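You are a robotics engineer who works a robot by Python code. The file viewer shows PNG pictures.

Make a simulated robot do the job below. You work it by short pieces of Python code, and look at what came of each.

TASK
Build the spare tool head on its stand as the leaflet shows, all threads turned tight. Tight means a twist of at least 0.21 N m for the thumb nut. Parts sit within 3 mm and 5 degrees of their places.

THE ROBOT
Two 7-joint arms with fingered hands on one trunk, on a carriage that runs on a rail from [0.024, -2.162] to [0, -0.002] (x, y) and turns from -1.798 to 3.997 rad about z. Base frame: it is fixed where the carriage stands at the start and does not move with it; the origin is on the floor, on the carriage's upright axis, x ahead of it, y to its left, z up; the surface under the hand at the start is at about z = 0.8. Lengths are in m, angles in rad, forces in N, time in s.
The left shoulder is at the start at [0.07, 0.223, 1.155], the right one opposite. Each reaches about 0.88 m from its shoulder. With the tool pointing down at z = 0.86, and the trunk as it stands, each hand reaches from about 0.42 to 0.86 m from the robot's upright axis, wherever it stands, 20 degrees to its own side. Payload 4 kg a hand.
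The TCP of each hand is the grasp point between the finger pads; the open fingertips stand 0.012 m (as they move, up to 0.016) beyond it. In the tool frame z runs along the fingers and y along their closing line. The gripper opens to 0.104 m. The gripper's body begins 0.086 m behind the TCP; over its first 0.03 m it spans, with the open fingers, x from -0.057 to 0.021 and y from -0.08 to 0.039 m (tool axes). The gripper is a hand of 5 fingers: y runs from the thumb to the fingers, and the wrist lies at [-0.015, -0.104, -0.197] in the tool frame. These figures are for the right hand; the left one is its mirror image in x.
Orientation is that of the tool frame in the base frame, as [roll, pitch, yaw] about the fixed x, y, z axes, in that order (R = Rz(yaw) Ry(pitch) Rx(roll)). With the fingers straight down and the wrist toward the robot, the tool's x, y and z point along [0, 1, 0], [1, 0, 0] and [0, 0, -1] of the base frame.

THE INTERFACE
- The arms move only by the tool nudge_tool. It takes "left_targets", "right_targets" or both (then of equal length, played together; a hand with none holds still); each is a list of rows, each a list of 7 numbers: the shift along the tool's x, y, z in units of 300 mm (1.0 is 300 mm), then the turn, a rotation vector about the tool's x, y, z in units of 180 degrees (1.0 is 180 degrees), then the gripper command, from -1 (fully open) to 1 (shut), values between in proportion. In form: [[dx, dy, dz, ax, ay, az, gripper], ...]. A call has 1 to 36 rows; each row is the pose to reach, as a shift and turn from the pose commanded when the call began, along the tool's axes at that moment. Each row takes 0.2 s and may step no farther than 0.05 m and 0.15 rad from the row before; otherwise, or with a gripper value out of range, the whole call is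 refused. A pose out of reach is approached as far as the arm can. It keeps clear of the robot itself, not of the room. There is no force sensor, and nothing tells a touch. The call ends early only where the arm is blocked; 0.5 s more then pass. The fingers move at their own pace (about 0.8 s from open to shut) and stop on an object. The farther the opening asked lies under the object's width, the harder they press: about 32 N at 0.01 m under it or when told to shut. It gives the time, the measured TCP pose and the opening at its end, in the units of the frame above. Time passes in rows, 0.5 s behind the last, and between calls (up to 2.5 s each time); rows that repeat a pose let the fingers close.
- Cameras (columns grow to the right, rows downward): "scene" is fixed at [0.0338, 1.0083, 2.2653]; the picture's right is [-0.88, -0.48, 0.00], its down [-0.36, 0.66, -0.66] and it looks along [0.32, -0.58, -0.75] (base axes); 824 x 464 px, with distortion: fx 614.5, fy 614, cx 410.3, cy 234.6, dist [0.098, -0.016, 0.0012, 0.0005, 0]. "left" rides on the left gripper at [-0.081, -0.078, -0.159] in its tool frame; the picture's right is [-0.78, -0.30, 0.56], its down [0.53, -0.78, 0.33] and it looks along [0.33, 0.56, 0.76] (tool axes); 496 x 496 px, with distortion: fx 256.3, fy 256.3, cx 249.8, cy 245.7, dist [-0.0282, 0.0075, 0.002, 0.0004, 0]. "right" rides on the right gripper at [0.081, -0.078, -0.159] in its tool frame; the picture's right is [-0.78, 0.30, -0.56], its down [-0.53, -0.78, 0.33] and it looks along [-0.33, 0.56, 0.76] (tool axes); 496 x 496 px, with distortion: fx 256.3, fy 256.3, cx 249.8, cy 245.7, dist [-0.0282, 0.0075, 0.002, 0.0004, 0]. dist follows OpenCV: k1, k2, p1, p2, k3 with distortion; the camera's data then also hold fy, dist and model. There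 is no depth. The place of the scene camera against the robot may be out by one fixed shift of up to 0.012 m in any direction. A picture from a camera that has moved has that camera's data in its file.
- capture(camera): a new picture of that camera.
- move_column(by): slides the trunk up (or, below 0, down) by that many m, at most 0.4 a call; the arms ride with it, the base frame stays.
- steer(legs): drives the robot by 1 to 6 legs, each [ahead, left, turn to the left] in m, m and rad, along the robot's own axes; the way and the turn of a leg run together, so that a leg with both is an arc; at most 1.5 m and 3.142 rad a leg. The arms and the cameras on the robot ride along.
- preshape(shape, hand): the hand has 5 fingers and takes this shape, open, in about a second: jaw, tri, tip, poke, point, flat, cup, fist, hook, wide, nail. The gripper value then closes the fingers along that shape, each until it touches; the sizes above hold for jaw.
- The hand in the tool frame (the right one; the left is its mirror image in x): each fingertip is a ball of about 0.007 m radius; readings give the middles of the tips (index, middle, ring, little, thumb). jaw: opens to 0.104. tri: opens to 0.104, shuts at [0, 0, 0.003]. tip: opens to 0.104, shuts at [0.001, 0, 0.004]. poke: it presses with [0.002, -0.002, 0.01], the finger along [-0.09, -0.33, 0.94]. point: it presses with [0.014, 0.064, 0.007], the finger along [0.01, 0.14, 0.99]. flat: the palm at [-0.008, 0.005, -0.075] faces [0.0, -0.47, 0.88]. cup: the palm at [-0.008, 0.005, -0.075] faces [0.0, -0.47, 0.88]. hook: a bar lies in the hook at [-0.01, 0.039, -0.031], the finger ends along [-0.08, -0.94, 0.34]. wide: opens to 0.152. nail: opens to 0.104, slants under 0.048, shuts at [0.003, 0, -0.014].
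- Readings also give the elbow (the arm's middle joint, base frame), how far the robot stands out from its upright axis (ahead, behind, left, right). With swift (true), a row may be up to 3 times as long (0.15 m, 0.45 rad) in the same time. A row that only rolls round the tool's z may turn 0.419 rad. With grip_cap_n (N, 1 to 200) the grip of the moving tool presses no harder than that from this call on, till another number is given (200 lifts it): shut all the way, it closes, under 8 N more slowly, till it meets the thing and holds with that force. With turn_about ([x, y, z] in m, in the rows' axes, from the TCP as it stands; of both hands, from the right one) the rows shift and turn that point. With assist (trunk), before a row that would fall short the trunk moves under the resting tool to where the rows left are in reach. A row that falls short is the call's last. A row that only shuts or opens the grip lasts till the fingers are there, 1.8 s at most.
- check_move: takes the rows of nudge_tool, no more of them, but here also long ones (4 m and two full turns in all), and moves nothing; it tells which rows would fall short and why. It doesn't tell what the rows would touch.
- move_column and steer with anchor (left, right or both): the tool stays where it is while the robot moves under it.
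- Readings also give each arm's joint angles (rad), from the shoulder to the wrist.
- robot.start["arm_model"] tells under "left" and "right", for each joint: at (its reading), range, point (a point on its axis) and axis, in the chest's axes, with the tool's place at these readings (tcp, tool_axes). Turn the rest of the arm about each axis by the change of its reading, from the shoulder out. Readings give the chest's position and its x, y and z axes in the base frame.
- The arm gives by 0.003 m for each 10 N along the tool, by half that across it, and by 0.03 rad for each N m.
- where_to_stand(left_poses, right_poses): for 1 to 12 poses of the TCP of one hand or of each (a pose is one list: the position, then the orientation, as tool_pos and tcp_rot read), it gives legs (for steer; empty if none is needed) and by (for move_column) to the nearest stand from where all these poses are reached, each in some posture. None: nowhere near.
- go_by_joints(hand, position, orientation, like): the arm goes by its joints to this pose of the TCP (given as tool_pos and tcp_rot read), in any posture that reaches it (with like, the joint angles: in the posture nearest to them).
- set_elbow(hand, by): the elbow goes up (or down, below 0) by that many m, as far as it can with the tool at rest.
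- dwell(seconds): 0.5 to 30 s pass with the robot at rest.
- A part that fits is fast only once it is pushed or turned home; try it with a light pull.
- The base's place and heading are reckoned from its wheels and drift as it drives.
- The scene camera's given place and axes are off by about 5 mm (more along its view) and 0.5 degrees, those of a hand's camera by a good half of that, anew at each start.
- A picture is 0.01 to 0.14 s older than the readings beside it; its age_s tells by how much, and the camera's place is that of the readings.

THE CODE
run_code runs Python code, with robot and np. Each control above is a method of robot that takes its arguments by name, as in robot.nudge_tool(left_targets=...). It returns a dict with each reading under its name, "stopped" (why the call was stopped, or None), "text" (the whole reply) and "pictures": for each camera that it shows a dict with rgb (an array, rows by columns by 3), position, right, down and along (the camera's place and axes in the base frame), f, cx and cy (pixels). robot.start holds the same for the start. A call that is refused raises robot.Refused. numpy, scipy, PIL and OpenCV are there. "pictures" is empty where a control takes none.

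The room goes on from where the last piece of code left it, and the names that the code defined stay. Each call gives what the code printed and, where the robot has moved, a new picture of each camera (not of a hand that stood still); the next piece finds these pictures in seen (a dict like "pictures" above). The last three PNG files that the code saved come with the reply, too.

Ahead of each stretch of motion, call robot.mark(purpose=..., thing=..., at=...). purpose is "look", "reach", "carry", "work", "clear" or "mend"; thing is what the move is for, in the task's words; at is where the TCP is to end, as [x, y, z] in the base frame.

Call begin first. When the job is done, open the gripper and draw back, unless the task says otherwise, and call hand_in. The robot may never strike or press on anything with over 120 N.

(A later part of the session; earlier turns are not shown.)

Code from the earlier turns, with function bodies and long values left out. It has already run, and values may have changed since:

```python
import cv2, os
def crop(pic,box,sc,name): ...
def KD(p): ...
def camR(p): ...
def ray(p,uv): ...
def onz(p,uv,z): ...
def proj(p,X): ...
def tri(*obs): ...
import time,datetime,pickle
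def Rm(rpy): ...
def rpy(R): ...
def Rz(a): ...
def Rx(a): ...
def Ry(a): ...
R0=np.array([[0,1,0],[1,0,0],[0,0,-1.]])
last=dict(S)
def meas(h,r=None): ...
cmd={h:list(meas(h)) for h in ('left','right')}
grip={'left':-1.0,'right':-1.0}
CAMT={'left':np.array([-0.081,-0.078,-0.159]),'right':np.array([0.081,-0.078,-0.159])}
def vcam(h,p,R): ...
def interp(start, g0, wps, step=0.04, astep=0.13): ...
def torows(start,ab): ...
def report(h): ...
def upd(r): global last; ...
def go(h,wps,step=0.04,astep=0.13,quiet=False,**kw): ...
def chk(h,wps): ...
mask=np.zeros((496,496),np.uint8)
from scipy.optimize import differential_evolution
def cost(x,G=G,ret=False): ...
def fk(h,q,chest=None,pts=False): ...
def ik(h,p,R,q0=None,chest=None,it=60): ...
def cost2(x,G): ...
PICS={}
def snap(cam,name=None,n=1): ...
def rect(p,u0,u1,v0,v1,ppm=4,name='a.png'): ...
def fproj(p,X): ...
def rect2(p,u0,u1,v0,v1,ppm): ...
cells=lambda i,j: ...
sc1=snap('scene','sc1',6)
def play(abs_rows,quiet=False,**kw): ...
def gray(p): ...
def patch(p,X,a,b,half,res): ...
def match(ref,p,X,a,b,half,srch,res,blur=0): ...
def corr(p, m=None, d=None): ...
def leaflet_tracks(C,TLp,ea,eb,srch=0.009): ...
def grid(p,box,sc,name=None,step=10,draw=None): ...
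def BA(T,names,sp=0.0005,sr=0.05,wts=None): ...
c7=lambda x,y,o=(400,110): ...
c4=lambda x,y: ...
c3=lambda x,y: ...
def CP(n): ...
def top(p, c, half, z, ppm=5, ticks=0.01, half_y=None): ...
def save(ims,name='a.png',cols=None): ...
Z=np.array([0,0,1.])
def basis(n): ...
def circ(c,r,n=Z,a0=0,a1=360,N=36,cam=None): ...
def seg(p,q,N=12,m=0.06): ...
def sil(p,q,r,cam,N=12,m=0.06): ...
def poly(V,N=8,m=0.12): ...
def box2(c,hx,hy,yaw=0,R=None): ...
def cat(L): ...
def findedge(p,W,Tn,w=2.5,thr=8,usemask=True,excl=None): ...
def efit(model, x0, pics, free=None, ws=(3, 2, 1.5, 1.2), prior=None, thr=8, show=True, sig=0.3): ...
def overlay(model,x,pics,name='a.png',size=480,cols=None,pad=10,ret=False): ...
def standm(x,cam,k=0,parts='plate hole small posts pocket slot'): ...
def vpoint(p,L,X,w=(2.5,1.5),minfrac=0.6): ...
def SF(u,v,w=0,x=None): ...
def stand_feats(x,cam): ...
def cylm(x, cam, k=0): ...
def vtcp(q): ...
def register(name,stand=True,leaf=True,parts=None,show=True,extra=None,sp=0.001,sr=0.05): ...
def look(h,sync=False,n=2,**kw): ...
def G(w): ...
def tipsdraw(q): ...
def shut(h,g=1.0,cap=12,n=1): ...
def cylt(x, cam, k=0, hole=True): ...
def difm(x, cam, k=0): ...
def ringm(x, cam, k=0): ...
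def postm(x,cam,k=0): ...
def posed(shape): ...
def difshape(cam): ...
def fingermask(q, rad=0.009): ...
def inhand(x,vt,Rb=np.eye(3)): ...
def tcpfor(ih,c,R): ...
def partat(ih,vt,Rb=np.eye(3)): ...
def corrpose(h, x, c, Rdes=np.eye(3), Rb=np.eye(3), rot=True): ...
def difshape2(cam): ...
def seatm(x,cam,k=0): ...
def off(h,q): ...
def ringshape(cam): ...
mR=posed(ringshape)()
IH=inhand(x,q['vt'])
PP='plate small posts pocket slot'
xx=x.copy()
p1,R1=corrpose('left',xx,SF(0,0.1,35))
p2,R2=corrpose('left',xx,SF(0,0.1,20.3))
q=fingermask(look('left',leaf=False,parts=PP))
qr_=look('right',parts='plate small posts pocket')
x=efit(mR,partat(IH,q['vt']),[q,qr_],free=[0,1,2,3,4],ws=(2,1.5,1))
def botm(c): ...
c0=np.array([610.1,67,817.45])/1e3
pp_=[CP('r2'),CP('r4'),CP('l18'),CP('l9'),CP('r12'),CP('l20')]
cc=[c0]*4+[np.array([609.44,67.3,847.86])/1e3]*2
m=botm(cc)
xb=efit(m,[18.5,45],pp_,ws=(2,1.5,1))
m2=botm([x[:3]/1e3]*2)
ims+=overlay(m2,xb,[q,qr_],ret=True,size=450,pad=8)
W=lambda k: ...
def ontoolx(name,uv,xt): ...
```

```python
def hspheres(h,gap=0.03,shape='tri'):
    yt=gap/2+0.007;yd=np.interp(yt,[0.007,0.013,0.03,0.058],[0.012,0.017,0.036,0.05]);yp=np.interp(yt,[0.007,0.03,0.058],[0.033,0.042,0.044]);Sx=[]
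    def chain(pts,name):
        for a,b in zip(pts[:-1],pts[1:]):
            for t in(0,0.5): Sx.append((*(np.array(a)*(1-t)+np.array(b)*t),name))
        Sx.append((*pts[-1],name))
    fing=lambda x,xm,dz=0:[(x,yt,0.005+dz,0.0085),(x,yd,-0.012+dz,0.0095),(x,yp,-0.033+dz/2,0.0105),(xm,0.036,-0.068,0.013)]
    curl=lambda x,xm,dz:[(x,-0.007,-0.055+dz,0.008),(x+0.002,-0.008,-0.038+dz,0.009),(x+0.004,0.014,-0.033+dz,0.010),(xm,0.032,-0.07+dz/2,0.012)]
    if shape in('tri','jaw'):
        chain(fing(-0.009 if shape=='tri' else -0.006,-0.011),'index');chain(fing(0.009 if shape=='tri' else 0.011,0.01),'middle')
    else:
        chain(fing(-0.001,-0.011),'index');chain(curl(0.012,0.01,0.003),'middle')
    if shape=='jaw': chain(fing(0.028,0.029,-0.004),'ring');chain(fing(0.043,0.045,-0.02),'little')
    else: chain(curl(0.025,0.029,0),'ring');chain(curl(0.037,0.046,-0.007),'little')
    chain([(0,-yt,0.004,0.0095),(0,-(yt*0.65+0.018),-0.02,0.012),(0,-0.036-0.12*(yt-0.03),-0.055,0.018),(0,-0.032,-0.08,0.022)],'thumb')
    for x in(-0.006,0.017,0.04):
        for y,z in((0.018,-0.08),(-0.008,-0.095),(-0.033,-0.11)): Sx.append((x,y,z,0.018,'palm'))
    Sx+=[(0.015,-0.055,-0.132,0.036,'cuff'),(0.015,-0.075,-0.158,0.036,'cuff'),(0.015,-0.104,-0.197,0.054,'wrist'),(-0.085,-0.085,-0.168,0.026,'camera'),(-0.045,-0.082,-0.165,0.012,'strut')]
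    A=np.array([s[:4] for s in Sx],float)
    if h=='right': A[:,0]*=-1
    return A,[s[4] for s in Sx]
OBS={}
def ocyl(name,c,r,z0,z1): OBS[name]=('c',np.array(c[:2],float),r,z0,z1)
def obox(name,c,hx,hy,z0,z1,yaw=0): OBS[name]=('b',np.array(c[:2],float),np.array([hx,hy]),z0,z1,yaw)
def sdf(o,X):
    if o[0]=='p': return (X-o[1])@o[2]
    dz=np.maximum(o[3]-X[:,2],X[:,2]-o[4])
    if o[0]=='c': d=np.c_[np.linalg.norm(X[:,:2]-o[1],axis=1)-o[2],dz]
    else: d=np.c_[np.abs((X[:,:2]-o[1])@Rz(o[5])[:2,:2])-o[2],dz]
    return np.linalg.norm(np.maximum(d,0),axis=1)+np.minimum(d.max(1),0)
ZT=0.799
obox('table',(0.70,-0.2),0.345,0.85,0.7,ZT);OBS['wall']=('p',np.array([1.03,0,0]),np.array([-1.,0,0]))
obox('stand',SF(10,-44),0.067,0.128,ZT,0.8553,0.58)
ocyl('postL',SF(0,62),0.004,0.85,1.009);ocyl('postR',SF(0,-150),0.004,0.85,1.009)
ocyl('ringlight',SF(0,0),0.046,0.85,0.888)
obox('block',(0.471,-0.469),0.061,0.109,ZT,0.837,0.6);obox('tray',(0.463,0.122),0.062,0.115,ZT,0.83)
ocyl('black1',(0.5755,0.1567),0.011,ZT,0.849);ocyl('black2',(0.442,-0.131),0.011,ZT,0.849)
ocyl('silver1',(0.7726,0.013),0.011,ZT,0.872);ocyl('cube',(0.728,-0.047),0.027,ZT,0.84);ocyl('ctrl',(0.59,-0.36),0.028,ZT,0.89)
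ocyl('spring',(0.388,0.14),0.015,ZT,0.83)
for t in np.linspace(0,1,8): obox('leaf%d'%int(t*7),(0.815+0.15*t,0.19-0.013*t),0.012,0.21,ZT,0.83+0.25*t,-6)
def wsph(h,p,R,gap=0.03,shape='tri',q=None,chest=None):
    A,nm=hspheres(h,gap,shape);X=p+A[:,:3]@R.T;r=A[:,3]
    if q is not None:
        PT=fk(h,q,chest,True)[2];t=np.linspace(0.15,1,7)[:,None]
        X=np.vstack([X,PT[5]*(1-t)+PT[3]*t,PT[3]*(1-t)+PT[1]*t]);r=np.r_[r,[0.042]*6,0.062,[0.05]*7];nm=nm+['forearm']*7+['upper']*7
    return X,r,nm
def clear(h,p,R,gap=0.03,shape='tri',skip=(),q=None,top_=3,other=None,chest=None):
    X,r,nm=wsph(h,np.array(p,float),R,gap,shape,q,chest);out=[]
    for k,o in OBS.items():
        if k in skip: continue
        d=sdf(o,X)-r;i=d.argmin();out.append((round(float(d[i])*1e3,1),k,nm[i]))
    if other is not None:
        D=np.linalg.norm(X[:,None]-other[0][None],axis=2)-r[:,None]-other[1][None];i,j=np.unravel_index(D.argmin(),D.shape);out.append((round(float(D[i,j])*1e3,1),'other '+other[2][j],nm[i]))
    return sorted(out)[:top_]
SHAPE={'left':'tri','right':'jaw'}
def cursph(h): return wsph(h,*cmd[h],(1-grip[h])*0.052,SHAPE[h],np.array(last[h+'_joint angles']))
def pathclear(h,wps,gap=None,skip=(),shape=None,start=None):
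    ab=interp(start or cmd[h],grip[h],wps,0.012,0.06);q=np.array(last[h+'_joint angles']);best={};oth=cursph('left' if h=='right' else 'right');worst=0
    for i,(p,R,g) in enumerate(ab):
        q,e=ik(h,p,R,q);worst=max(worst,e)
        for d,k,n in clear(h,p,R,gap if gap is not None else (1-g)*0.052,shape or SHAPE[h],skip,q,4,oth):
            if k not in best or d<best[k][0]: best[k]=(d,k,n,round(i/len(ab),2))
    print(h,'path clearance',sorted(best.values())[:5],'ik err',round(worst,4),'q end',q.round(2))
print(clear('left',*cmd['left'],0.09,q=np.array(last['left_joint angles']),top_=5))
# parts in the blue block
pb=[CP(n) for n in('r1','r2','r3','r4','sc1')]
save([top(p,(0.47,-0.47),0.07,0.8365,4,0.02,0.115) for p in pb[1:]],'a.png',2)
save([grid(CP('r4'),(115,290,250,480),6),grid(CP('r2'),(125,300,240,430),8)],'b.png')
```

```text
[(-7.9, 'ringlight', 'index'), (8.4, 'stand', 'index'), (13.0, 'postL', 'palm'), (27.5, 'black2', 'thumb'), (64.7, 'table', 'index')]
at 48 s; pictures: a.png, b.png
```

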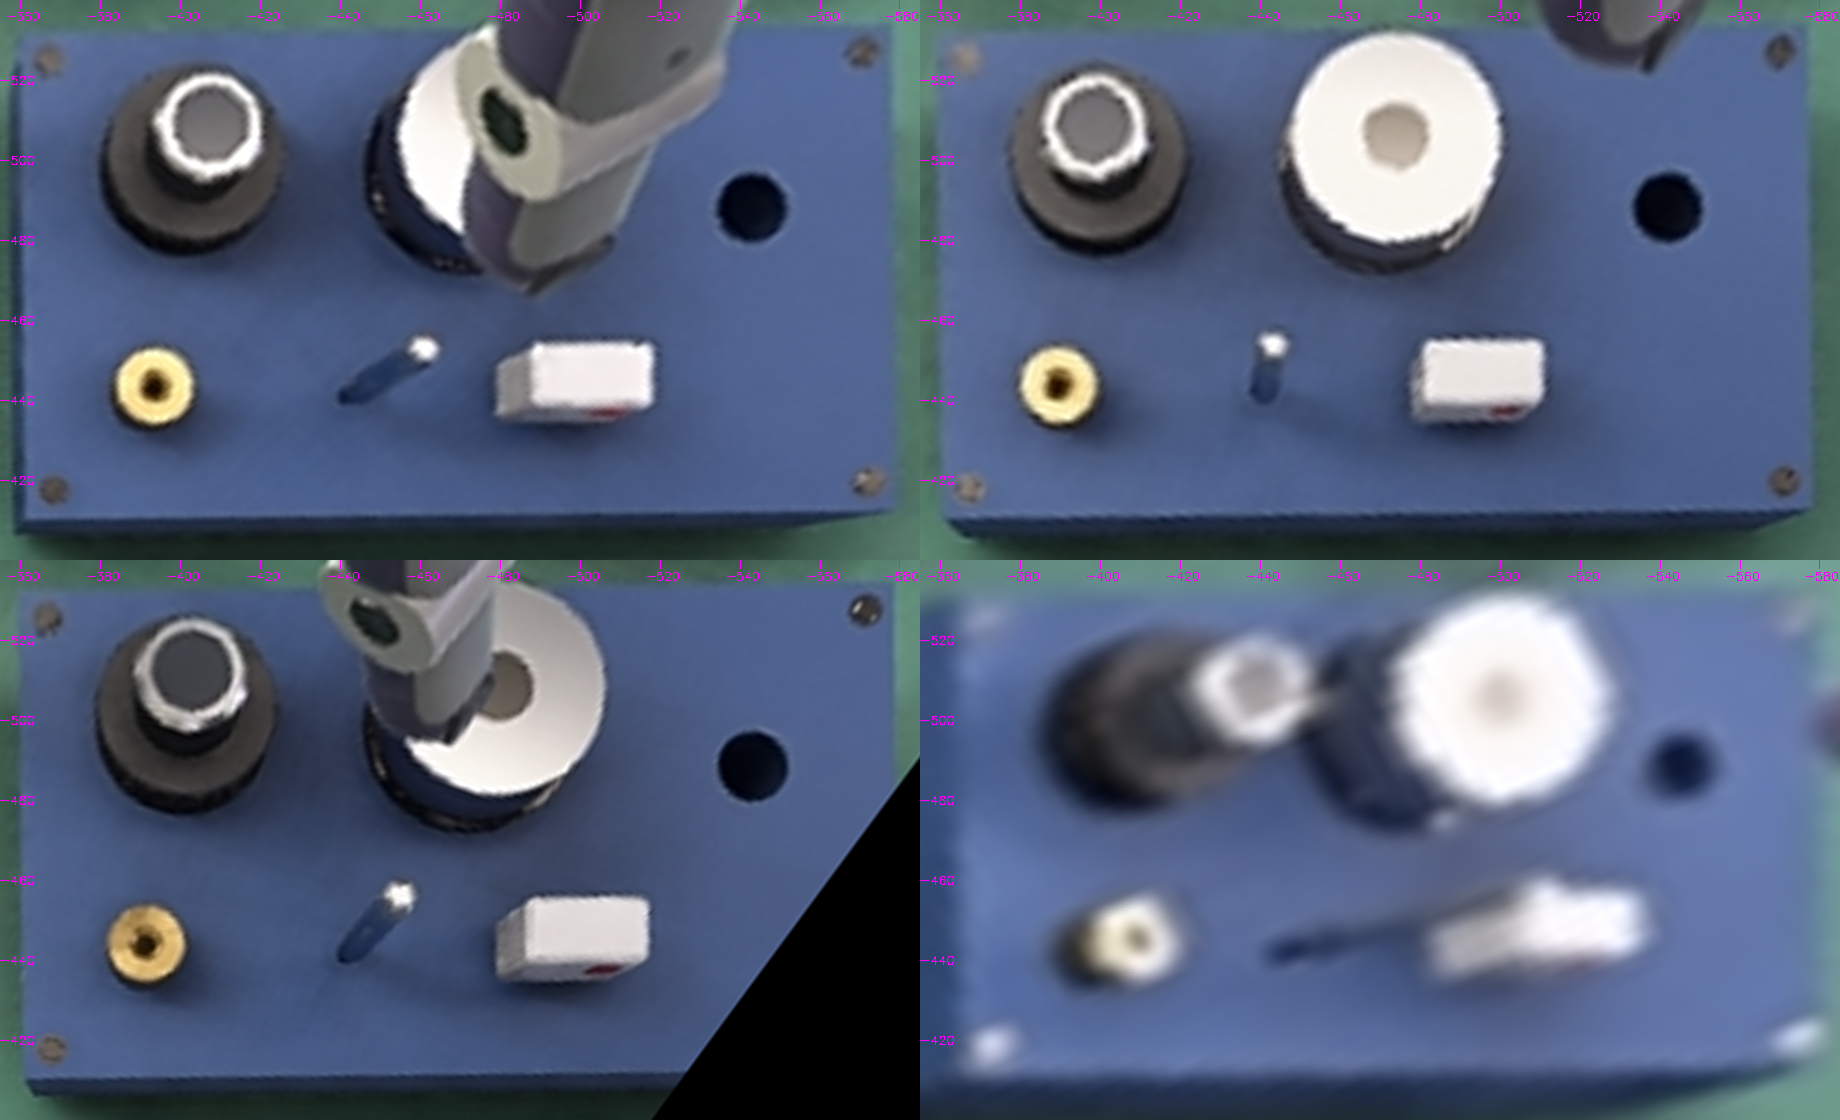

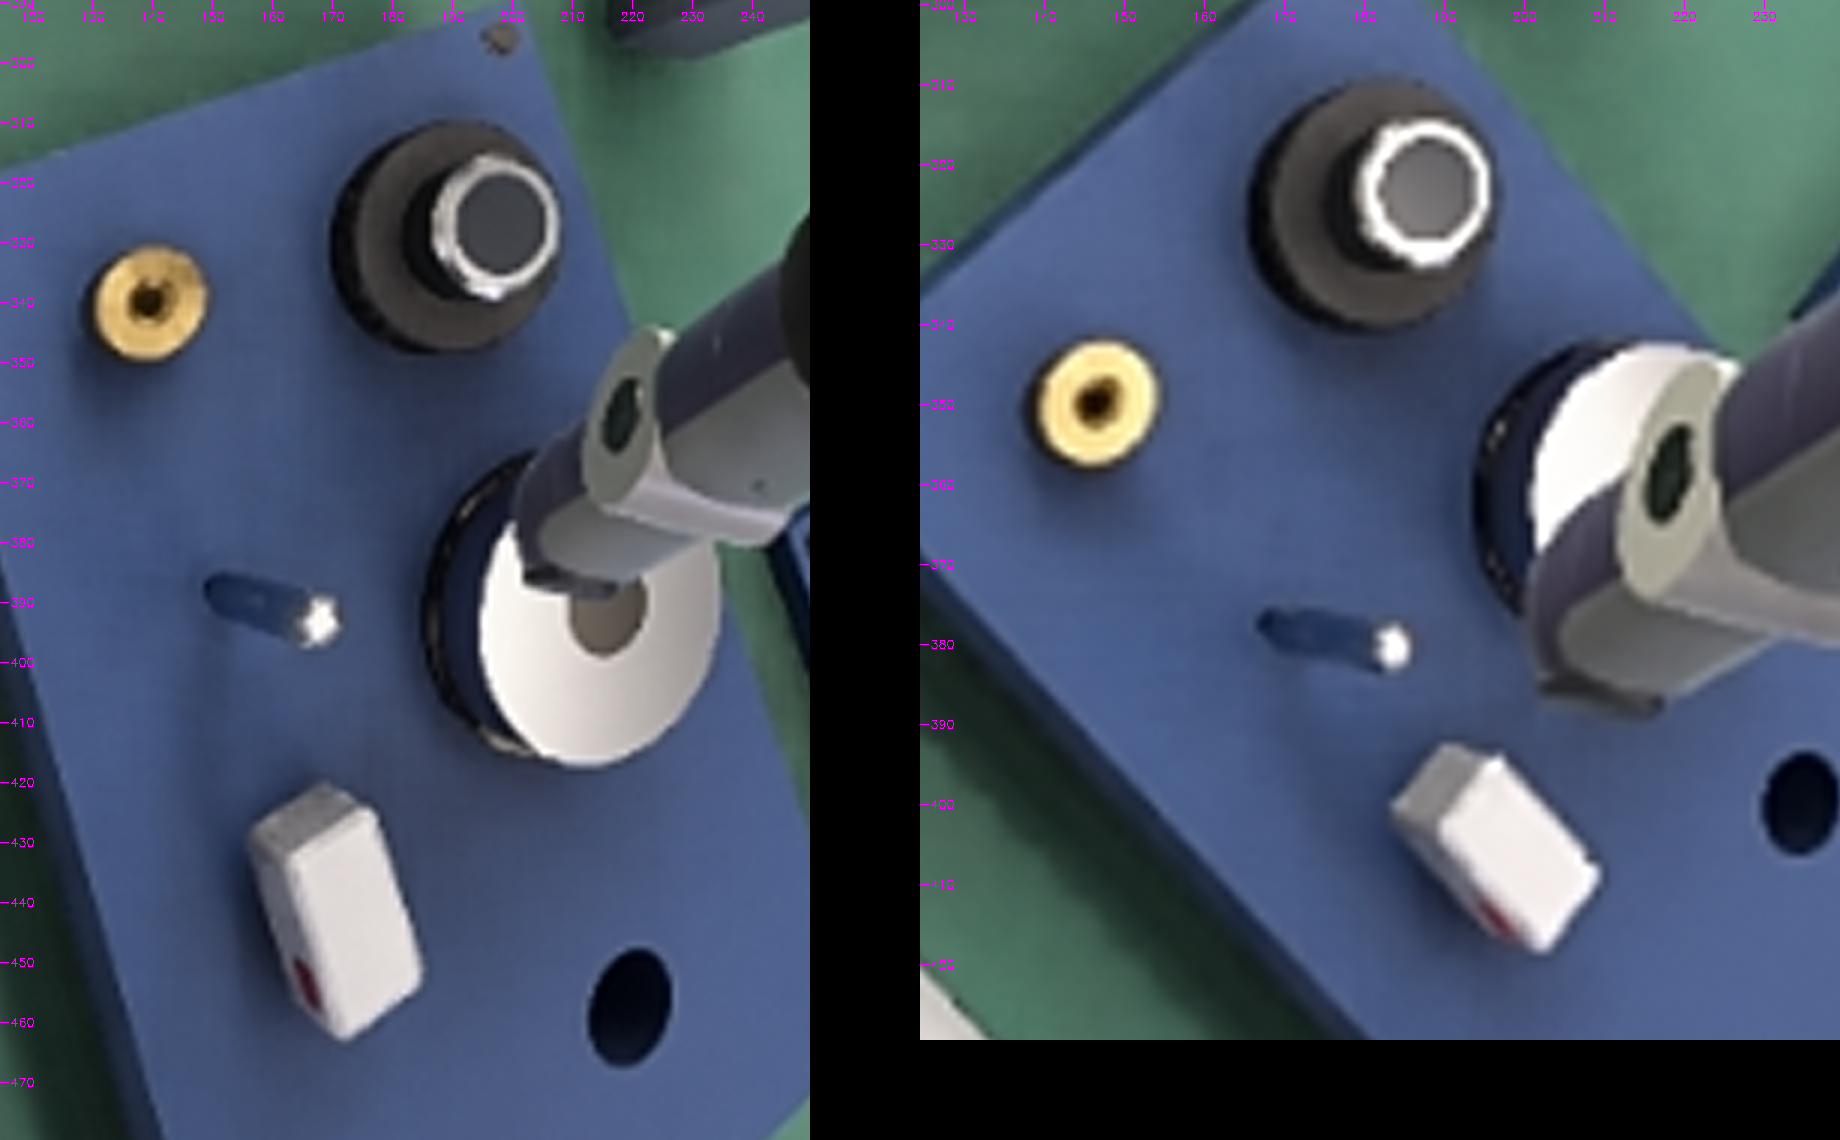

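```python
def blockm(x,cam,k=0):
    c=x[:3]/1e3;R=Rz(x[3]);f=lambda u,v:c+R@np.array([u,v,0])/1e3
    L=poly(box2(c,x[4]/1e3,x[5]/1e3,x[3]),16,0.05)+[circ(f(x[6],x[7]),x[8]/1e3,N=16)]
    L+=[circ(f(a*x[9],b*x[10]),0.0035,N=8) for a in(-1,1) for b in(-1,1)]
    return L
pb=[CP(n) for n in('r1','r2','r3','r4','r11','sc1')]
XB=efit(blockm,[472,-469,836.5,0.6,60.5,109,16,-74,8.5,53.5,102],pb,ws=(2,1.5,1))
def nozm(x,cam,k=0):
    c=x[:3]/1e3;return [circ(c,x[3]/1e3,N=24),circ(c,x[4]/1e3,N=12)]
NZ=efit(nozm,[440,-390.5,852,9.3,3.7],pb,ws=(2,1.5,1))
def senm(x,cam,k=0):
    c=x[:3]/1e3;V=box2(c,x[4]/1e3,x[5]/1e3,x[3]);return poly(V,8,0.15)
print(tri((CP('r4'),(173.3,443.3)),(CP('r2'),(198.6,406.2)),(CP('r3'),(148.3,384)),(CP('sc1'),c7(873,381))))
print('bit top',tri((CP('r4'),(167,393)),(CP('r2'),(183.4,380.3)),(CP('r1'),(187,370.5)),(CP('sc1'),c7(843,398))),'bit foot',onz(CP('r4'),(151,387.5),0.8365))
SN=efit(senm,[442,-493,864,0.6,7.5,13.5],pb,ws=(2,1.5,1))
save(overlay(blockm,XB,pb[2:4],ret=True,size=500)+overlay(nozm,NZ,pb[2:4],ret=True,size=500)+overlay(senm,SN,pb[2:],ret=True,size=500),'a.png',4)
```

```text
fit [ 470.93 -468.26  840.75    0.56   60.16  107.86   15.02  -72.85    8.48   53.17  100.71] 
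 sd [0.08 0.08 0.23 0.03 0.07 0.08 0.09 0.1  0.05 0.08 0.09] n [89, 108, 111, 87, 87, 108] med px 0.1
fit [ 440.18 -390.96  854.02    8.81    3.78] 
 sd [0.07 0.05 0.3  0.04 0.06] n [36, 36, 36, 36, 35, 36] med px 0.13
(array([ 0.4405, -0.4899,  0.8658]), [array([ 0. , -0.7]), array([0.6, 0. ]), array([-0. , -0.1]), array([0.2, 0.1])])
bit top (array([ 0.4405, -0.4414,  0.895 ]), [array([0.4, 0.6]), array([0.1, 0.1]), array([-0.6, -0.3]), array([ 0., -0.])]) bit foot [ 0.4417 -0.4417  0.8365]
fit [ 441.15 -491.26  863.36   -0.01    7.46   14.  ] 
 sd [0.09 0.14 0.36 0.35 0.05 0.04] n [28, 32, 32, 32, 32, 32] med px 0.13
at 48 s; pictures: a.png
```

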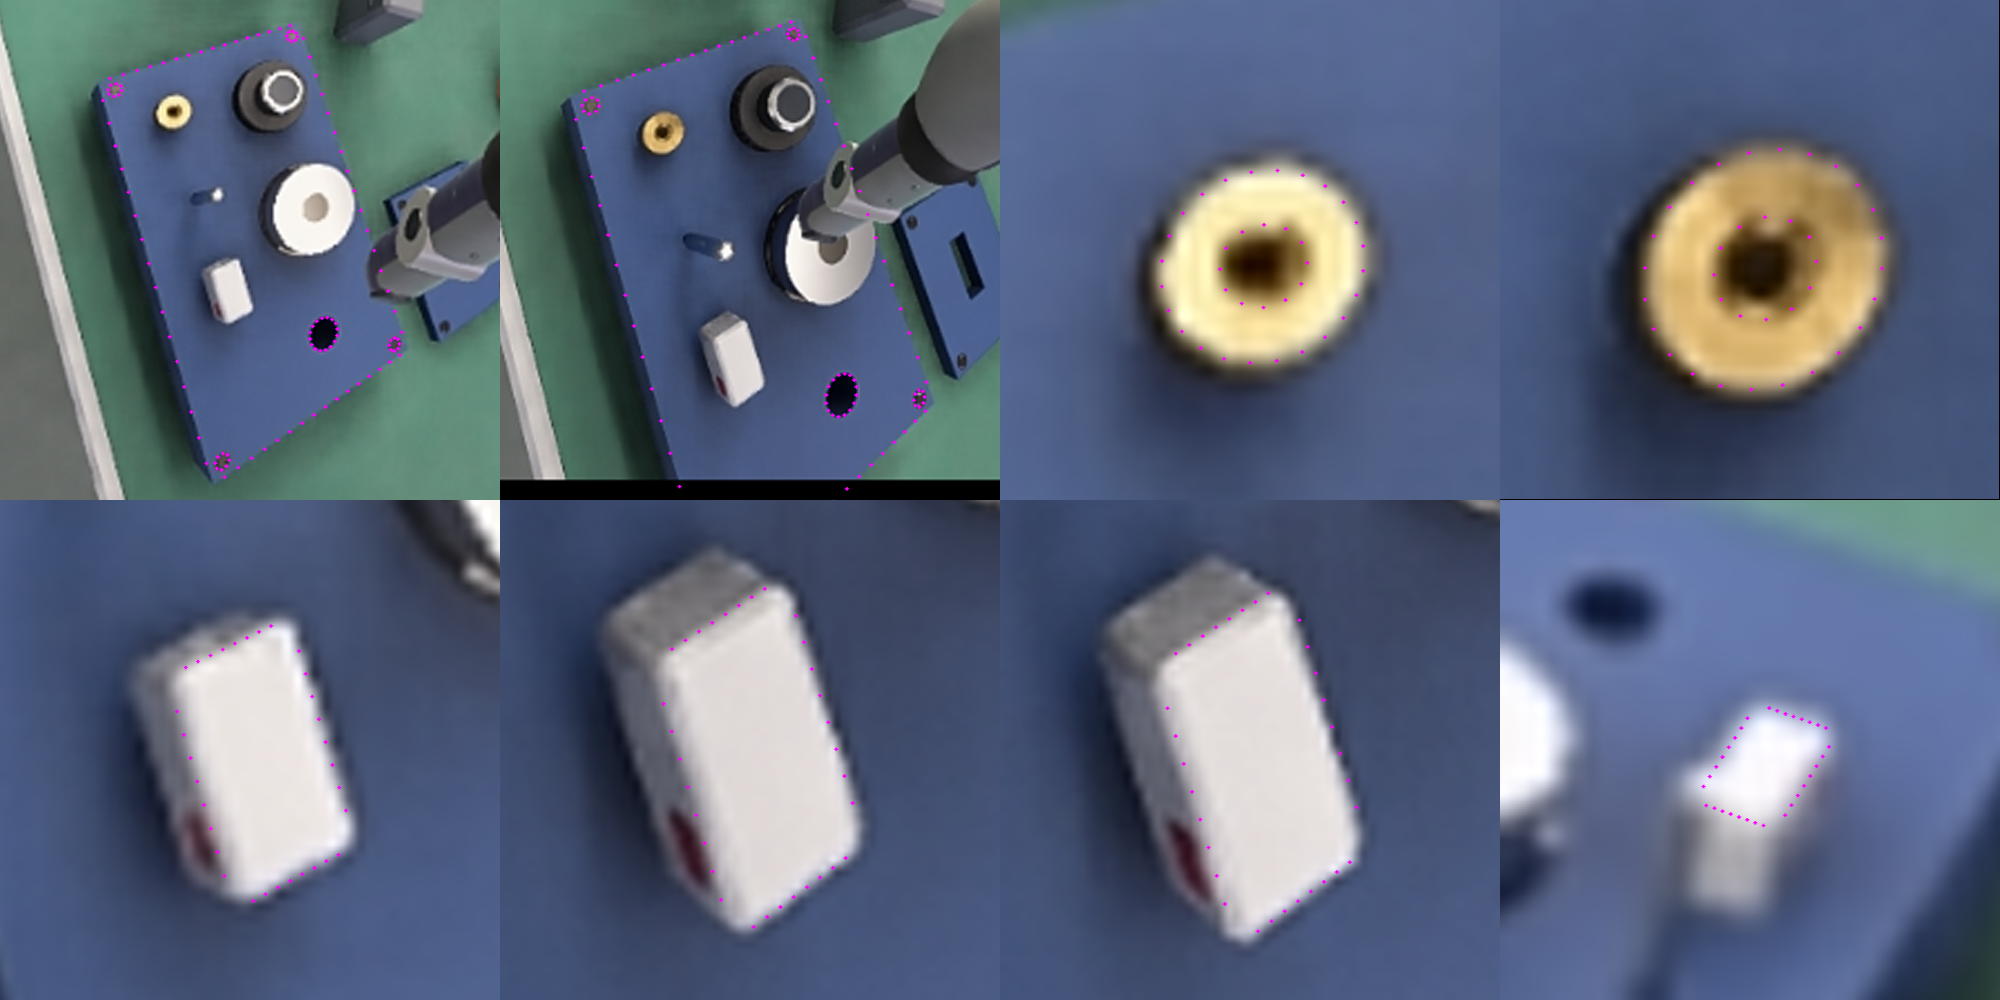

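```python
obox('block',XB[:2]/1e3,0.061,0.109,ZT,0.841,0.56)
ocyl('lens',(0.497,-0.396),0.02,0.84,0.852);ocyl('lenstop',(0.497,-0.396),0.012,0.84,0.88);ocyl('changer',(0.496,-0.468),0.025,0.84,0.866)
ocyl('bit',(0.4405,-0.4414),0.003,0.84,0.895);ocyl('nozzle',(0.4402,-0.391),0.009,0.84,0.854);obox('sensor',(0.441,-0.491),0.0075,0.014,0.84,0.865)
BLK=lambda cam:blockm(XB,cam)
print('sensor at pocket',clear('right',SF(-37,-66,22),R0,0.015,'tri',top_=4),clear('right',SF(-37,-66,22),R0,0.03,'tri',top_=4))
print('sensor pick',clear('right',(0.441,-0.491,0.861),R0,0.03,'tri',top_=4))
for lean in(12,16,20,24):
    R=Rx(-lean)@R0
    print(lean,'nozzle in hole',clear('right',SF(0,-100,15),R,0.02,'tip',top_=3),'pick',clear('right',(0.44,-0.391,0.855),R,0.03,'tip',top_=3),'bit pick',clear('right',(0.44,-0.441,0.885),R,0.02,'tip',top_=3))
def segclear(a,b,X,r):
    d=b-a;t=np.clip((X-a)@d/(d@d),0,1);return (np.linalg.norm(X-a-t[:,None]*d,axis=1)-r).min()
def obs_cost(x,h,work,targets,q0,ret=False,gap=0.02):
    p=x[:3];R=Rz(x[3])@Ry(x[4])@Rx(x[5])@R0;q=vcam(h,p,R);o=q['position'];c=0
    X,r,nm=wsph(h,p,R,gap,'tri')
    dmin=min((sdf(ob,X)-r).min() for ob in OBS.values());c+=200*max(0,0.03-dmin)
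    info=[]
    for (Xo,ro,camo),T_ in zip(work,targets):
        dd=(np.linalg.norm(X[:,None]-Xo[None],axis=2)-r[:,None]-ro[None]).min();c+=200*max(0,0.04-dd)
        for t in T_:
            cc=(t-o)@camR(q)
            if cc[2]<0.05: c+=10;continue
            uv=cc[:2]/cc[2]*252+[249.8,245.7];out=np.maximum(0,np.abs(uv-248)-215).sum();c+=0.03*out
            iu=np.clip(uv,0,495).astype(int);c+=0.03*DT[h][iu[1],iu[0]]
            c+=100*max(0,0.006-segclear(o,t+(o-t)*0.12,Xo,ro))
            S_=o+(t-o)*np.linspace(0.1,0.95,25)[:,None];c+=100*max(0,0.004-min(sdf(OBS[k],S_).min() for k in OCC if k in OBS))
            Hh=np.zeros((3,3))
            for cam,wgt in((o,256/cc[2]),(camo,256/0.19)):
                d=(t-cam)/np.linalg.norm(t-cam);Hh+=(np.eye(3)-np.outer(d,d))*(wgt*1e-3/0.3)**2
            info.append(np.sqrt(np.trace(np.linalg.inv(Hh))))
    w=p+R@np.array([0.015 if h=='left' else -0.015,-0.104,-0.197]);sh=np.array([0.07,0.223 if h=='left' else -0.227,1.155]);L=np.linalg.norm(w-sh)
    c+=30*max(0,0.33-L)+30*max(0,L-0.58)+30*max(0,0.27-w[0])+0.002*abs(x[5])+0.001*abs(x[4])
    if ret: return c,np.round(info,2),round(dmin,3),o,ik(h,p,R,q0)
    return c+(np.mean(info) if info else 10)
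DT={h:cv2.distanceTransform(cv2.dilate(m,np.ones((41,41),np.uint8)),cv2.DIST_L2,3) for h,m in(('left',mask),('right',mask[:,::-1].copy()))}
OCC=['ringlight','postL','postR']
def workpose(h,p,R,gap,shape):
    qq,e=ik(h,p,R);X,r,_=wsph(h,p,R,gap,shape,qq);return X,r,p+R@CAMT[h]
work=[workpose('right',SF(-37,-66,35),R0,0.015,'tri'),workpose('right',SF(0,-100,35),Rx(-20)@R0,0.02,'tip'),workpose('right',SF(0,-100,90),Rx(-20)@R0,0.02,'tip')]
targets=[[SF(-37,-64,0),SF(-44,-52,20)],[SF(0,-100,3),SF(0,-100,18)],[SF(0,-100,14),SF(0,-100,60)]]
t0=time.time()
res=differential_evolution(obs_cost,[(0.35,0.65),(-0.2,0.15),(0.86,1.1),(-80,30),(-50,15),(-35,35)],args=('left',work,targets,last['left_joint angles']),seed=1,maxiter=50,popsize=10,polish=False)
print(res.x,obs_cost(res.x,'left',work,targets,last['left_joint angles'],True),time.time()-t0)
```

```text
sensor at pocket [(4.6, 'ringlight', 'index'), (8.5, 'stand', 'index'), (22.1, 'postR', 'little'), (56.0, 'black2', 'thumb')] [(2.7, 'ringlight', 'index'), (8.5, 'stand', 'index'), (22.1, 'postR', 'little'), (52.4, 'black2', 'thumb')]
sensor pick [(-0.5, 'changer', 'index'), (5.0, 'sensor', 'thumb'), (6.5, 'block', 'index'), (34.9, 'bit', 'index')]
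12 nozzle in hole [(1.4, 'stand', 'index'), (6.4, 'postR', 'little'), (39.6, 'ringlight', 'thumb')] pick [(0.4, 'block', 'index'), (1.9, 'lenstop', 'index'), (3.7, 'nozzle', 'thumb')] bit pick [(5.0, 'bit', 'index'), (17.9, 'changer', 'index'), (30.4, 'block', 'index')]
16 nozzle in hole [(1.4, 'stand', 'index'), (9.9, 'postR', 'little'), (37.1, 'ringlight', 'thumb')] pick [(0.4, 'block', 'index'), (2.7, 'lenstop', 'index'), (3.7, 'nozzle', 'thumb')] bit pick [(5.0, 'bit', 'index'), (17.7, 'changer', 'index'), (30.4, 'block', 'index')]
20 nozzle in hole [(1.4, 'stand', 'index'), (13.6, 'postR', 'little'), (34.6, 'ringlight', 'thumb')] pick [(0.5, 'block', 'index'), (3.7, 'lenstop', 'index'), (3.7, 'nozzle', 'thumb')] bit pick [(5.0, 'bit', 'index'), (17.6, 'changer', 'index'), (30.2, 'sensor', 'thumb')]
24 nozzle in hole [(1.5, 'stand', 'index'), (17.3, 'postR', 'little'), (32.1, 'ringlight', 'thumb')] pick [(0.5, 'block', 'index'), (3.8, 'nozzle', 'thumb'), (4.8, 'lenstop', 'index')] bit pick [(5.0, 'bit', 'index'), (17.4, 'changer', 'index'), (30.0, 'sensor', 'thumb')]
[  0.5405   0.0061   0.8834 -54.7561 -46.7924  34.9841] (np.float64(0.11676051923995481), array([0.4 , 0.38, 0.54, 0.55, 0.47, 0.47]), np.float64(0.03), array([0.3457, 0.0088, 0.884 ]), (array([ 1.4545,  0.485 , -2.2569,  2.0439, -0.6582, -1.3135,  1.7703]), np.float64(0.00011151230007637275))) 6.478383302688599
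at 48 s; pictures: none, as the robot has not moved
```

```python
res=differential_evolution(obs_cost,[(0.35,0.65),(-0.2,0.15),(0.9,1.1),(-60,30),(-35,15),(-20,20)],args=('left',work,targets,last['left_joint angles']),seed=1,maxiter=60,popsize=10,polish=False)
xo=res.x;print(res.x,obs_cost(res.x,'left',work,targets,last['left_joint angles'],True))
OBL=(xo[:3],Rz(xo[3])@Ry(xo[4])@Rx(xo[5])@R0)
print(fproj(vcam('left',*OBL),np.array(sum(targets,[])+[SF(0,-150,0),SF(0,-150,153),SF(0,62,153),SF(0,0,30)])))
p,R=cmd['left']
wl=[(p+[0,-0.003,0.025],R,-1),(p+[0,-0.016,0.08],R,-1),((0.53,-0.135,1.035),R,-0.5),((0.52,-0.05,1.05),Rz(-15)@Ry(-10)@R0,0.2),((0.51,0.03,1.01),OBL[1],0.6),(*OBL,0.6)]
pathclear('left',wl,skip=('ringlight',))
```

```text
[  0.6165  -0.0111   0.9032 -49.5891  12.3382 -16.7059] (np.float64(0.04575005460321177), array([0.61, 0.54, 0.83, 0.77, 0.82, 0.67]), np.float64(0.036), array([ 0.5672, -0.0023,  1.0914]), (array([ 1.3908,  0.2894, -1.4015,  1.1215,  1.6402, -1.1747,  0.0226]), np.float64(2.205797094941247e-06)))
[[ 442.5961  154.5427]
 [ 460.9051  152.8631]
 [ 406.25    117.7615]
 [ 411.2936  105.8878]
 [ 409.894   109.1828]
 [ 429.0391   64.1757]
 [ 412.7289   82.0512]
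 [ 532.8305 -207.5617]
 [ 477.6474  173.8014]
 [ 397.3511  191.9397]]
left path clearance [(13.9, 'postL', 'palm', 0.0), (16.8, 'stand', 'index', 0.0), (44.6, 'black2', 'thumb', 0.04), (73.1, 'table', 'index', 0.0), (77.0, 'postR', 'camera', 0.02)] ik err 0.0002 q end [ 1.33  0.27 -1.28  1.12  1.53 -1.24  0.02]
at 48 s; pictures: none, as the robot has not moved
```

```python
res=differential_evolution(obs_cost,[(0.42,0.58),(-0.1,0.12),(0.885,1.0),(-65,-10),(-40,-20),(-10,28)],args=('left',work,targets,last['left_joint angles']),seed=2,maxiter=60,popsize=10,polish=False)
xo=res.x;print(res.x,obs_cost(res.x,'left',work,targets,last['left_joint angles'],True))
OBL=(xo[:3],Rz(xo[3])@Ry(xo[4])@Rx(xo[5])@R0)
print(fproj(vcam('left',*OBL),np.array(sum(targets,[])+[SF(0,-150,0),SF(0,-150,153),SF(0,62,153),SF(0,0,30)])).round().tolist())
wl=[(p+[0,-0.003,0.025],R,-1),(p+[0,-0.016,0.08],R,-1),((0.53,-0.135,1.035),R,-0.5),((0.52,-0.05,1.05),Rz(-15)@Ry(-10)@R0,0.2),((0.52,0.03,1.01),OBL[1],0.6),(*OBL,0.6)]
pathclear('left',wl,skip=('ringlight',));chk('left',wl)
qq,e=ik('left',*OBL);print(fk('left',qq,pts=True)[2][[3,5]])
```

```text
[  0.4785  -0.0108   0.8873 -23.6595 -39.8443  23.2855] (np.float64(0.08641530743649994), array([0.45, 0.41, 0.53, 0.52, 0.47, 0.45]), np.float64(0.031), array([ 0.3017, -0.0832,  0.9249]), (array([ 1.4833,  0.1494, -2.1924,  2.1491, -0.064 , -1.904 ,  1.8321]), np.float64(9.654048386308476e-07)))
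[[446.0, 112.0], [417.0, 106.0], [444.0, 81.0], [430.0, 69.0], [434.0, 73.0], [388.0, 35.0], [497.0, 22.0], [334.0, -119.0], [177.0, 146.0], [336.0, 169.0]]
left path clearance [(13.9, 'postL', 'palm', 0.0), (16.8, 'stand', 'index', 0.0), (35.5, 'tray', 'thumb', 0.98), (44.6, 'black2', 'thumb', 0.04), (64.9, 'table', 'thumb', 0.98)] ik err 0.0002 q end [ 1.29  0.26 -2.02  2.15 -0.25 -1.87  1.59]
every row is in reach
left fingertips at the last pose, as now bent (base frame): [[0.514, -0.034, 0.911], [0.516, -0.017, 0.917], [0.432, 0.005, 0.937], [0.43, 0.016, 0.944], [0.446, 0.005, 0.852]]
[[0.4058 0.2584 1.1151]
 [0.2695 0.0107 0.9641]]
at 48 s; pictures: scene
```

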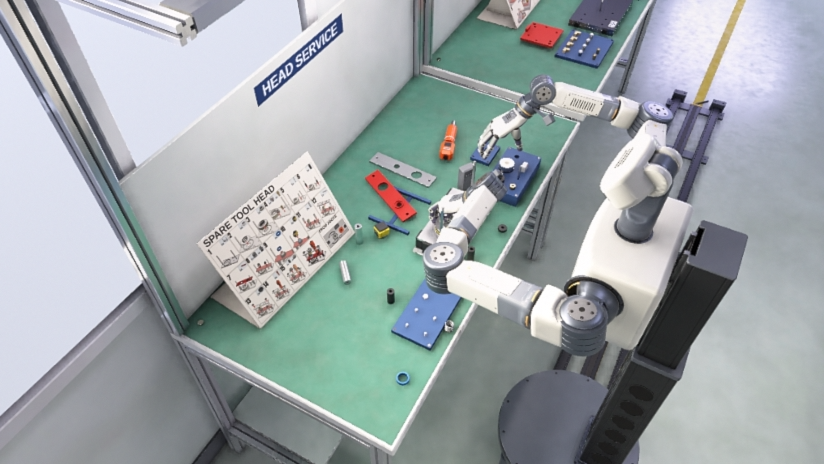

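```python
for x_ in ([0.50,0.0,0.92,-40,-28,15],[0.505,0.0,0.915,-45,-30,20],[0.50,0.0,0.91,-35,-30,15],[0.51,0.0,0.915,-50,-33,25],[0.5,0.0,0.915,-38,-25,20],[0.52,0.005,0.91,-48,-38,25]):
    x_=np.array(x_);o=obs_cost(x_,'left',work,targets,last['left_joint angles'],True);R_=Rz(x_[3])@Ry(x_[4])@Rx(x_[5])@R0
    print(x_,round(o[0],2),o[1:4],o[4][0].round(2),fproj(vcam('left',x_[:3],R_),np.array([SF(-37,-64,0),SF(0,-100,3),SF(0,-100,60)])).round().tolist())
```

```text
[  0.5    0.     0.92 -40.   -28.    15.  ] 0.66 (array([0.72, 0.64, 1.01, 1.01, 0.77, 0.73]), np.float64(0.032), array([ 0.3228, -0.0072,  1.0005])) [ 1.51  0.59 -1.92  2.26  0.05 -1.17  1.44] [[418.0, 147.0], [398.0, 129.0], [363.0, 90.0]]
[  0.505   0.      0.915 -45.    -30.     20.   ] 0.35 (array([0.64, 0.58, 0.9 , 0.9 , 0.71, 0.68]), np.float64(0.031), array([ 0.3219, -0.0015,  0.9814])) [ 1.52  0.58 -1.98  2.24 -0.06 -1.16  1.44] [[412.0, 136.0], [391.0, 122.0], [352.0, 87.0]]
[  0.5    0.     0.91 -35.   -30.    15.  ] 0.32 (array([0.65, 0.58, 0.88, 0.87, 0.69, 0.65]), np.float64(0.033), array([ 0.3219, -0.021 ,  0.9859])) [ 1.5   0.53 -1.97  2.25 -0.02 -1.31  1.55] [[433.0, 138.0], [414.0, 117.0], [376.0, 74.0]]
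[  0.51    0.      0.915 -50.    -33.     25.   ] 0.21 (array([0.59, 0.53, 0.83, 0.83, 0.66, 0.64]), np.float64(0.031), array([0.3218, 0.0056, 0.9647])) [ 1.53  0.58 -2.05  2.23 -0.2  -1.14  1.47] [[413.0, 132.0], [392.0, 122.0], [348.0, 90.0]]
[  0.5     0.      0.915 -38.    -25.     20.   ] 1.58 (array([0.68, 0.61, 0.91, 0.9 , 0.7 , 0.66]), np.float64(0.029), array([ 0.3234, -0.0276,  0.9923])) [ 1.54  0.49 -1.95  2.24  0.12 -1.33  1.43] [[420.0, 120.0], [399.0, 99.0], [358.0, 60.0]]
[  0.52    0.005   0.91  -48.    -38.     25.   ] 0.09 (array([0.53, 0.48, 0.74, 0.74, 0.6 , 0.59]), np.float64(0.033), array([0.3291, 0.0069, 0.9486])) [ 1.5   0.58 -2.09  2.2  -0.34 -1.19  1.58] [[439.0, 123.0], [417.0, 115.0], [371.0, 80.0]]
at 48 s; pictures: none, as the robot has not moved
```

```python
OBL=(np.array([0.515,0.003,0.912]),Rz(-42)@Ry(-37)@Rx(22)@R0)
p,R=cmd['left']
wl=[(p+[0,-0.003,0.025],R,-1),(p+[0,-0.016,0.08],R,-1),((0.53,-0.135,1.035),R,-0.5),((0.52,-0.05,1.05),Rz(-15)@Ry(-10)@Rx(10)@R0,0.2),((0.515,0.03,1.02),Rz(-30)@Ry(-25)@Rx(16)@R0,0.6),(*OBL,0.6)]
pathclear('left',wl,skip=('ringlight',));chk('left',wl)
robot.mark(purpose='clear',thing='ring light of step 3',at=OBL[0].tolist())
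go('left',[(p+Z*0.001,R,-1)],quiet=True)
go('left',wl,step=0.045)
qr_=look('right',parts='plate small posts pocket',extra=[BLK]);ql=look('left',leaf=False,parts='plate small posts pocket')
x=efit(mR,[532.5,-124.4,879,0,0,0],[qr_,ql],free=[0,1,2,3,4],ws=(2,1.5,1))
overlay(mR,x,[qr_,ql],size=700,pad=25)
```

```text
left path clearance [(13.9, 'postL', 'palm', 0.0), (16.8, 'stand', 'index', 0.0), (44.6, 'black2', 'thumb', 0.05), (59.1, 'tray', 'thumb', 0.98), (73.1, 'table', 'index', 0.0)] ik err 0.0002 q end [ 1.27  0.61 -1.83  2.22 -0.28 -1.23  1.37]
every row is in reach
left fingertips at the last pose, as now bent (base frame): [[0.542, -0.031, 0.934], [0.55, -0.016, 0.94], [0.479, 0.032, 0.964], [0.481, 0.043, 0.971], [0.487, 0.029, 0.879]]
left pos [0.5143 0.0046 0.9095] err mm [-0.7  1.6 -2.5] rot err deg [ 0.   -0.26 -0.2 ] gap 0.019 t 52.3
r15 reg: leaf 39 edges 242 med px 0.11 d mm [0.6 1.1 0.4] deg [-0.07 -0.05 -0.  ] sd [0.11 0.11 0.12]
  vis tcp [ 490.2 -382.9  985.2] vis-cmd [0.5 0.4 0. ] [-0.01 -0.07  0.  ]
l23 reg: leaf 0 edges 155 med px 0.14 d mm [-0.6  0.2 -0.9] deg [-0.09  0.05  0.07] sd [0.22 0.13 0.2 ]
  vis tcp [513.    7.  908.7] vis-cmd [-2.   4.  -3.3] [ 0.01 -0.23 -0.09]
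fit [ 532.37 -125.24  879.4    -0.53   -0.51    0.  ] 
 sd [0.08 0.07 0.05 0.1  0.1  0.  ] n [90, 103] med px 0.2
at 52 s; pictures: scene, left, a.png
```

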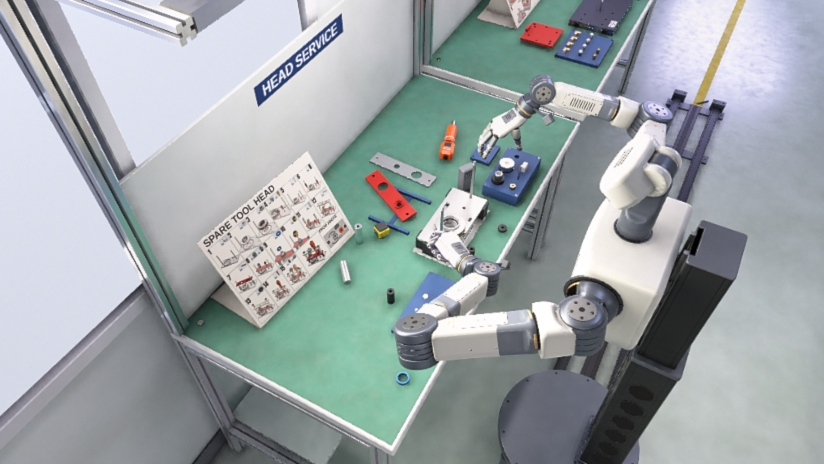

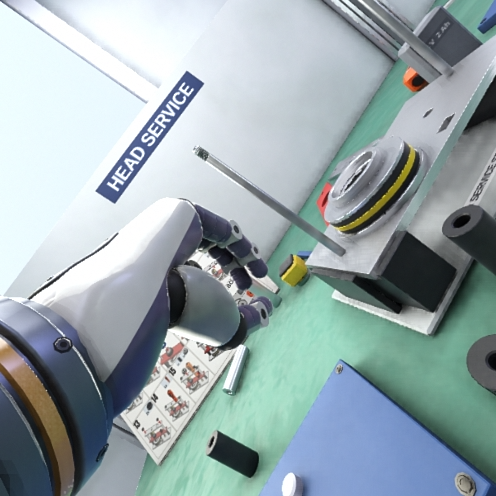

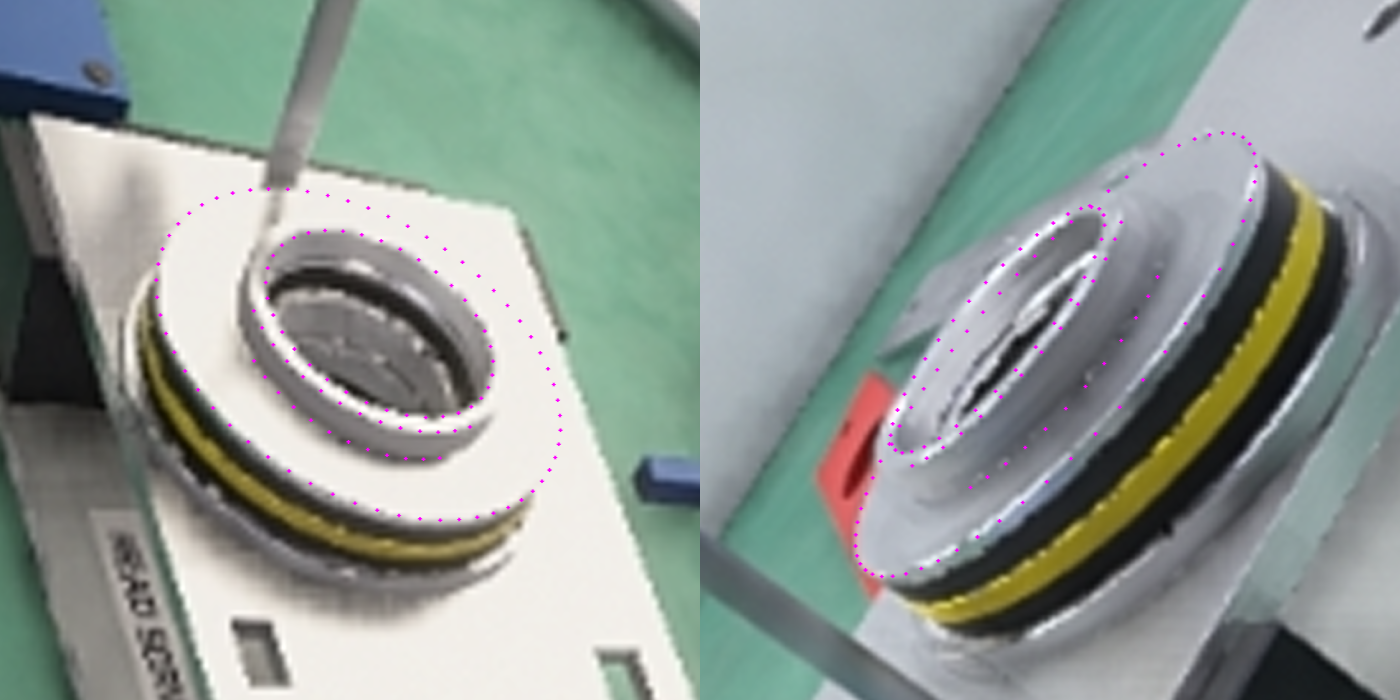

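```python
ZT=0.798
cmd['left']=list(ql['vt']);cmd['right']=list(qr_['vt'])
Rs=Rz(0.3)@R0
robot.mark(purpose='reach',thing='sensor of step 4',at=[0.441,-0.492,0.86])
upd(robot.preshape(shape='tri',hand='right'));SHAPE['right']='tri';grip['right']=-1
wr=[((0.452,-0.475,0.955),Rz(10)@R0,G(0.04)),((0.441,-0.492,0.90),Rs,G(0.026))]
pathclear('right',wr)
go('right',wr)
q=look('right',leaf=False,parts='plate posts pocket small',extra=[BLK]);print(q['tips'][[0,1,4]])
xs_=efit(senm,SN,[q]+pb,ws=(2,1.5,1))
grid(q,(130,200,330,400),5,'a.png',draw=tipsdraw(q)+[cat(senm(xs_,q['position']))[0],(cat(BLK(q['position']))[0],(0,255,255))])
```

```text
right path clearance [(23.3, 'changer', 'index', 0.94), (23.9, 'sensor', 'thumb', 0.94), (34.2, 'bit', 'index', 0.88), (45.5, 'block', 'index', 0.94), (61.2, 'postR', 'index', 0.0)] ik err 0.0 q end [ 0.38  1.86 -0.79  2.    1.37 -0.5   0.46]
right pos [ 0.4394 -0.4927  0.9016] err mm [-1.6 -0.7  1.6] rot err deg [0.34 0.21 0.4 ] gap 0.0263 t 55.1
r16 reg: leaf 0 edges 107 med px 0.1 d mm [-0.4  0.6 -1.3] deg [-0.01  0.03 -0.02] sd [0.16 0.19 0.18]
  vis tcp [ 439.4 -491.8  900.8] vis-cmd [-1.6  0.2  0.8] [0.42 0.09 0.38]
[[ 0.0089  0.0191  0.004 ]
 [-0.009   0.022   0.0046]
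 [ 0.0002 -0.0182  0.0013]]
fit [ 441.16 -491.28  863.23    0.06    7.45   14.03] 
 sd [0.08 0.11 0.28 0.32 0.04 0.04] n [29, 28, 32, 32, 32, 32, 32] med px 0.13
at 55 s; pictures: scene, right, a.png
```

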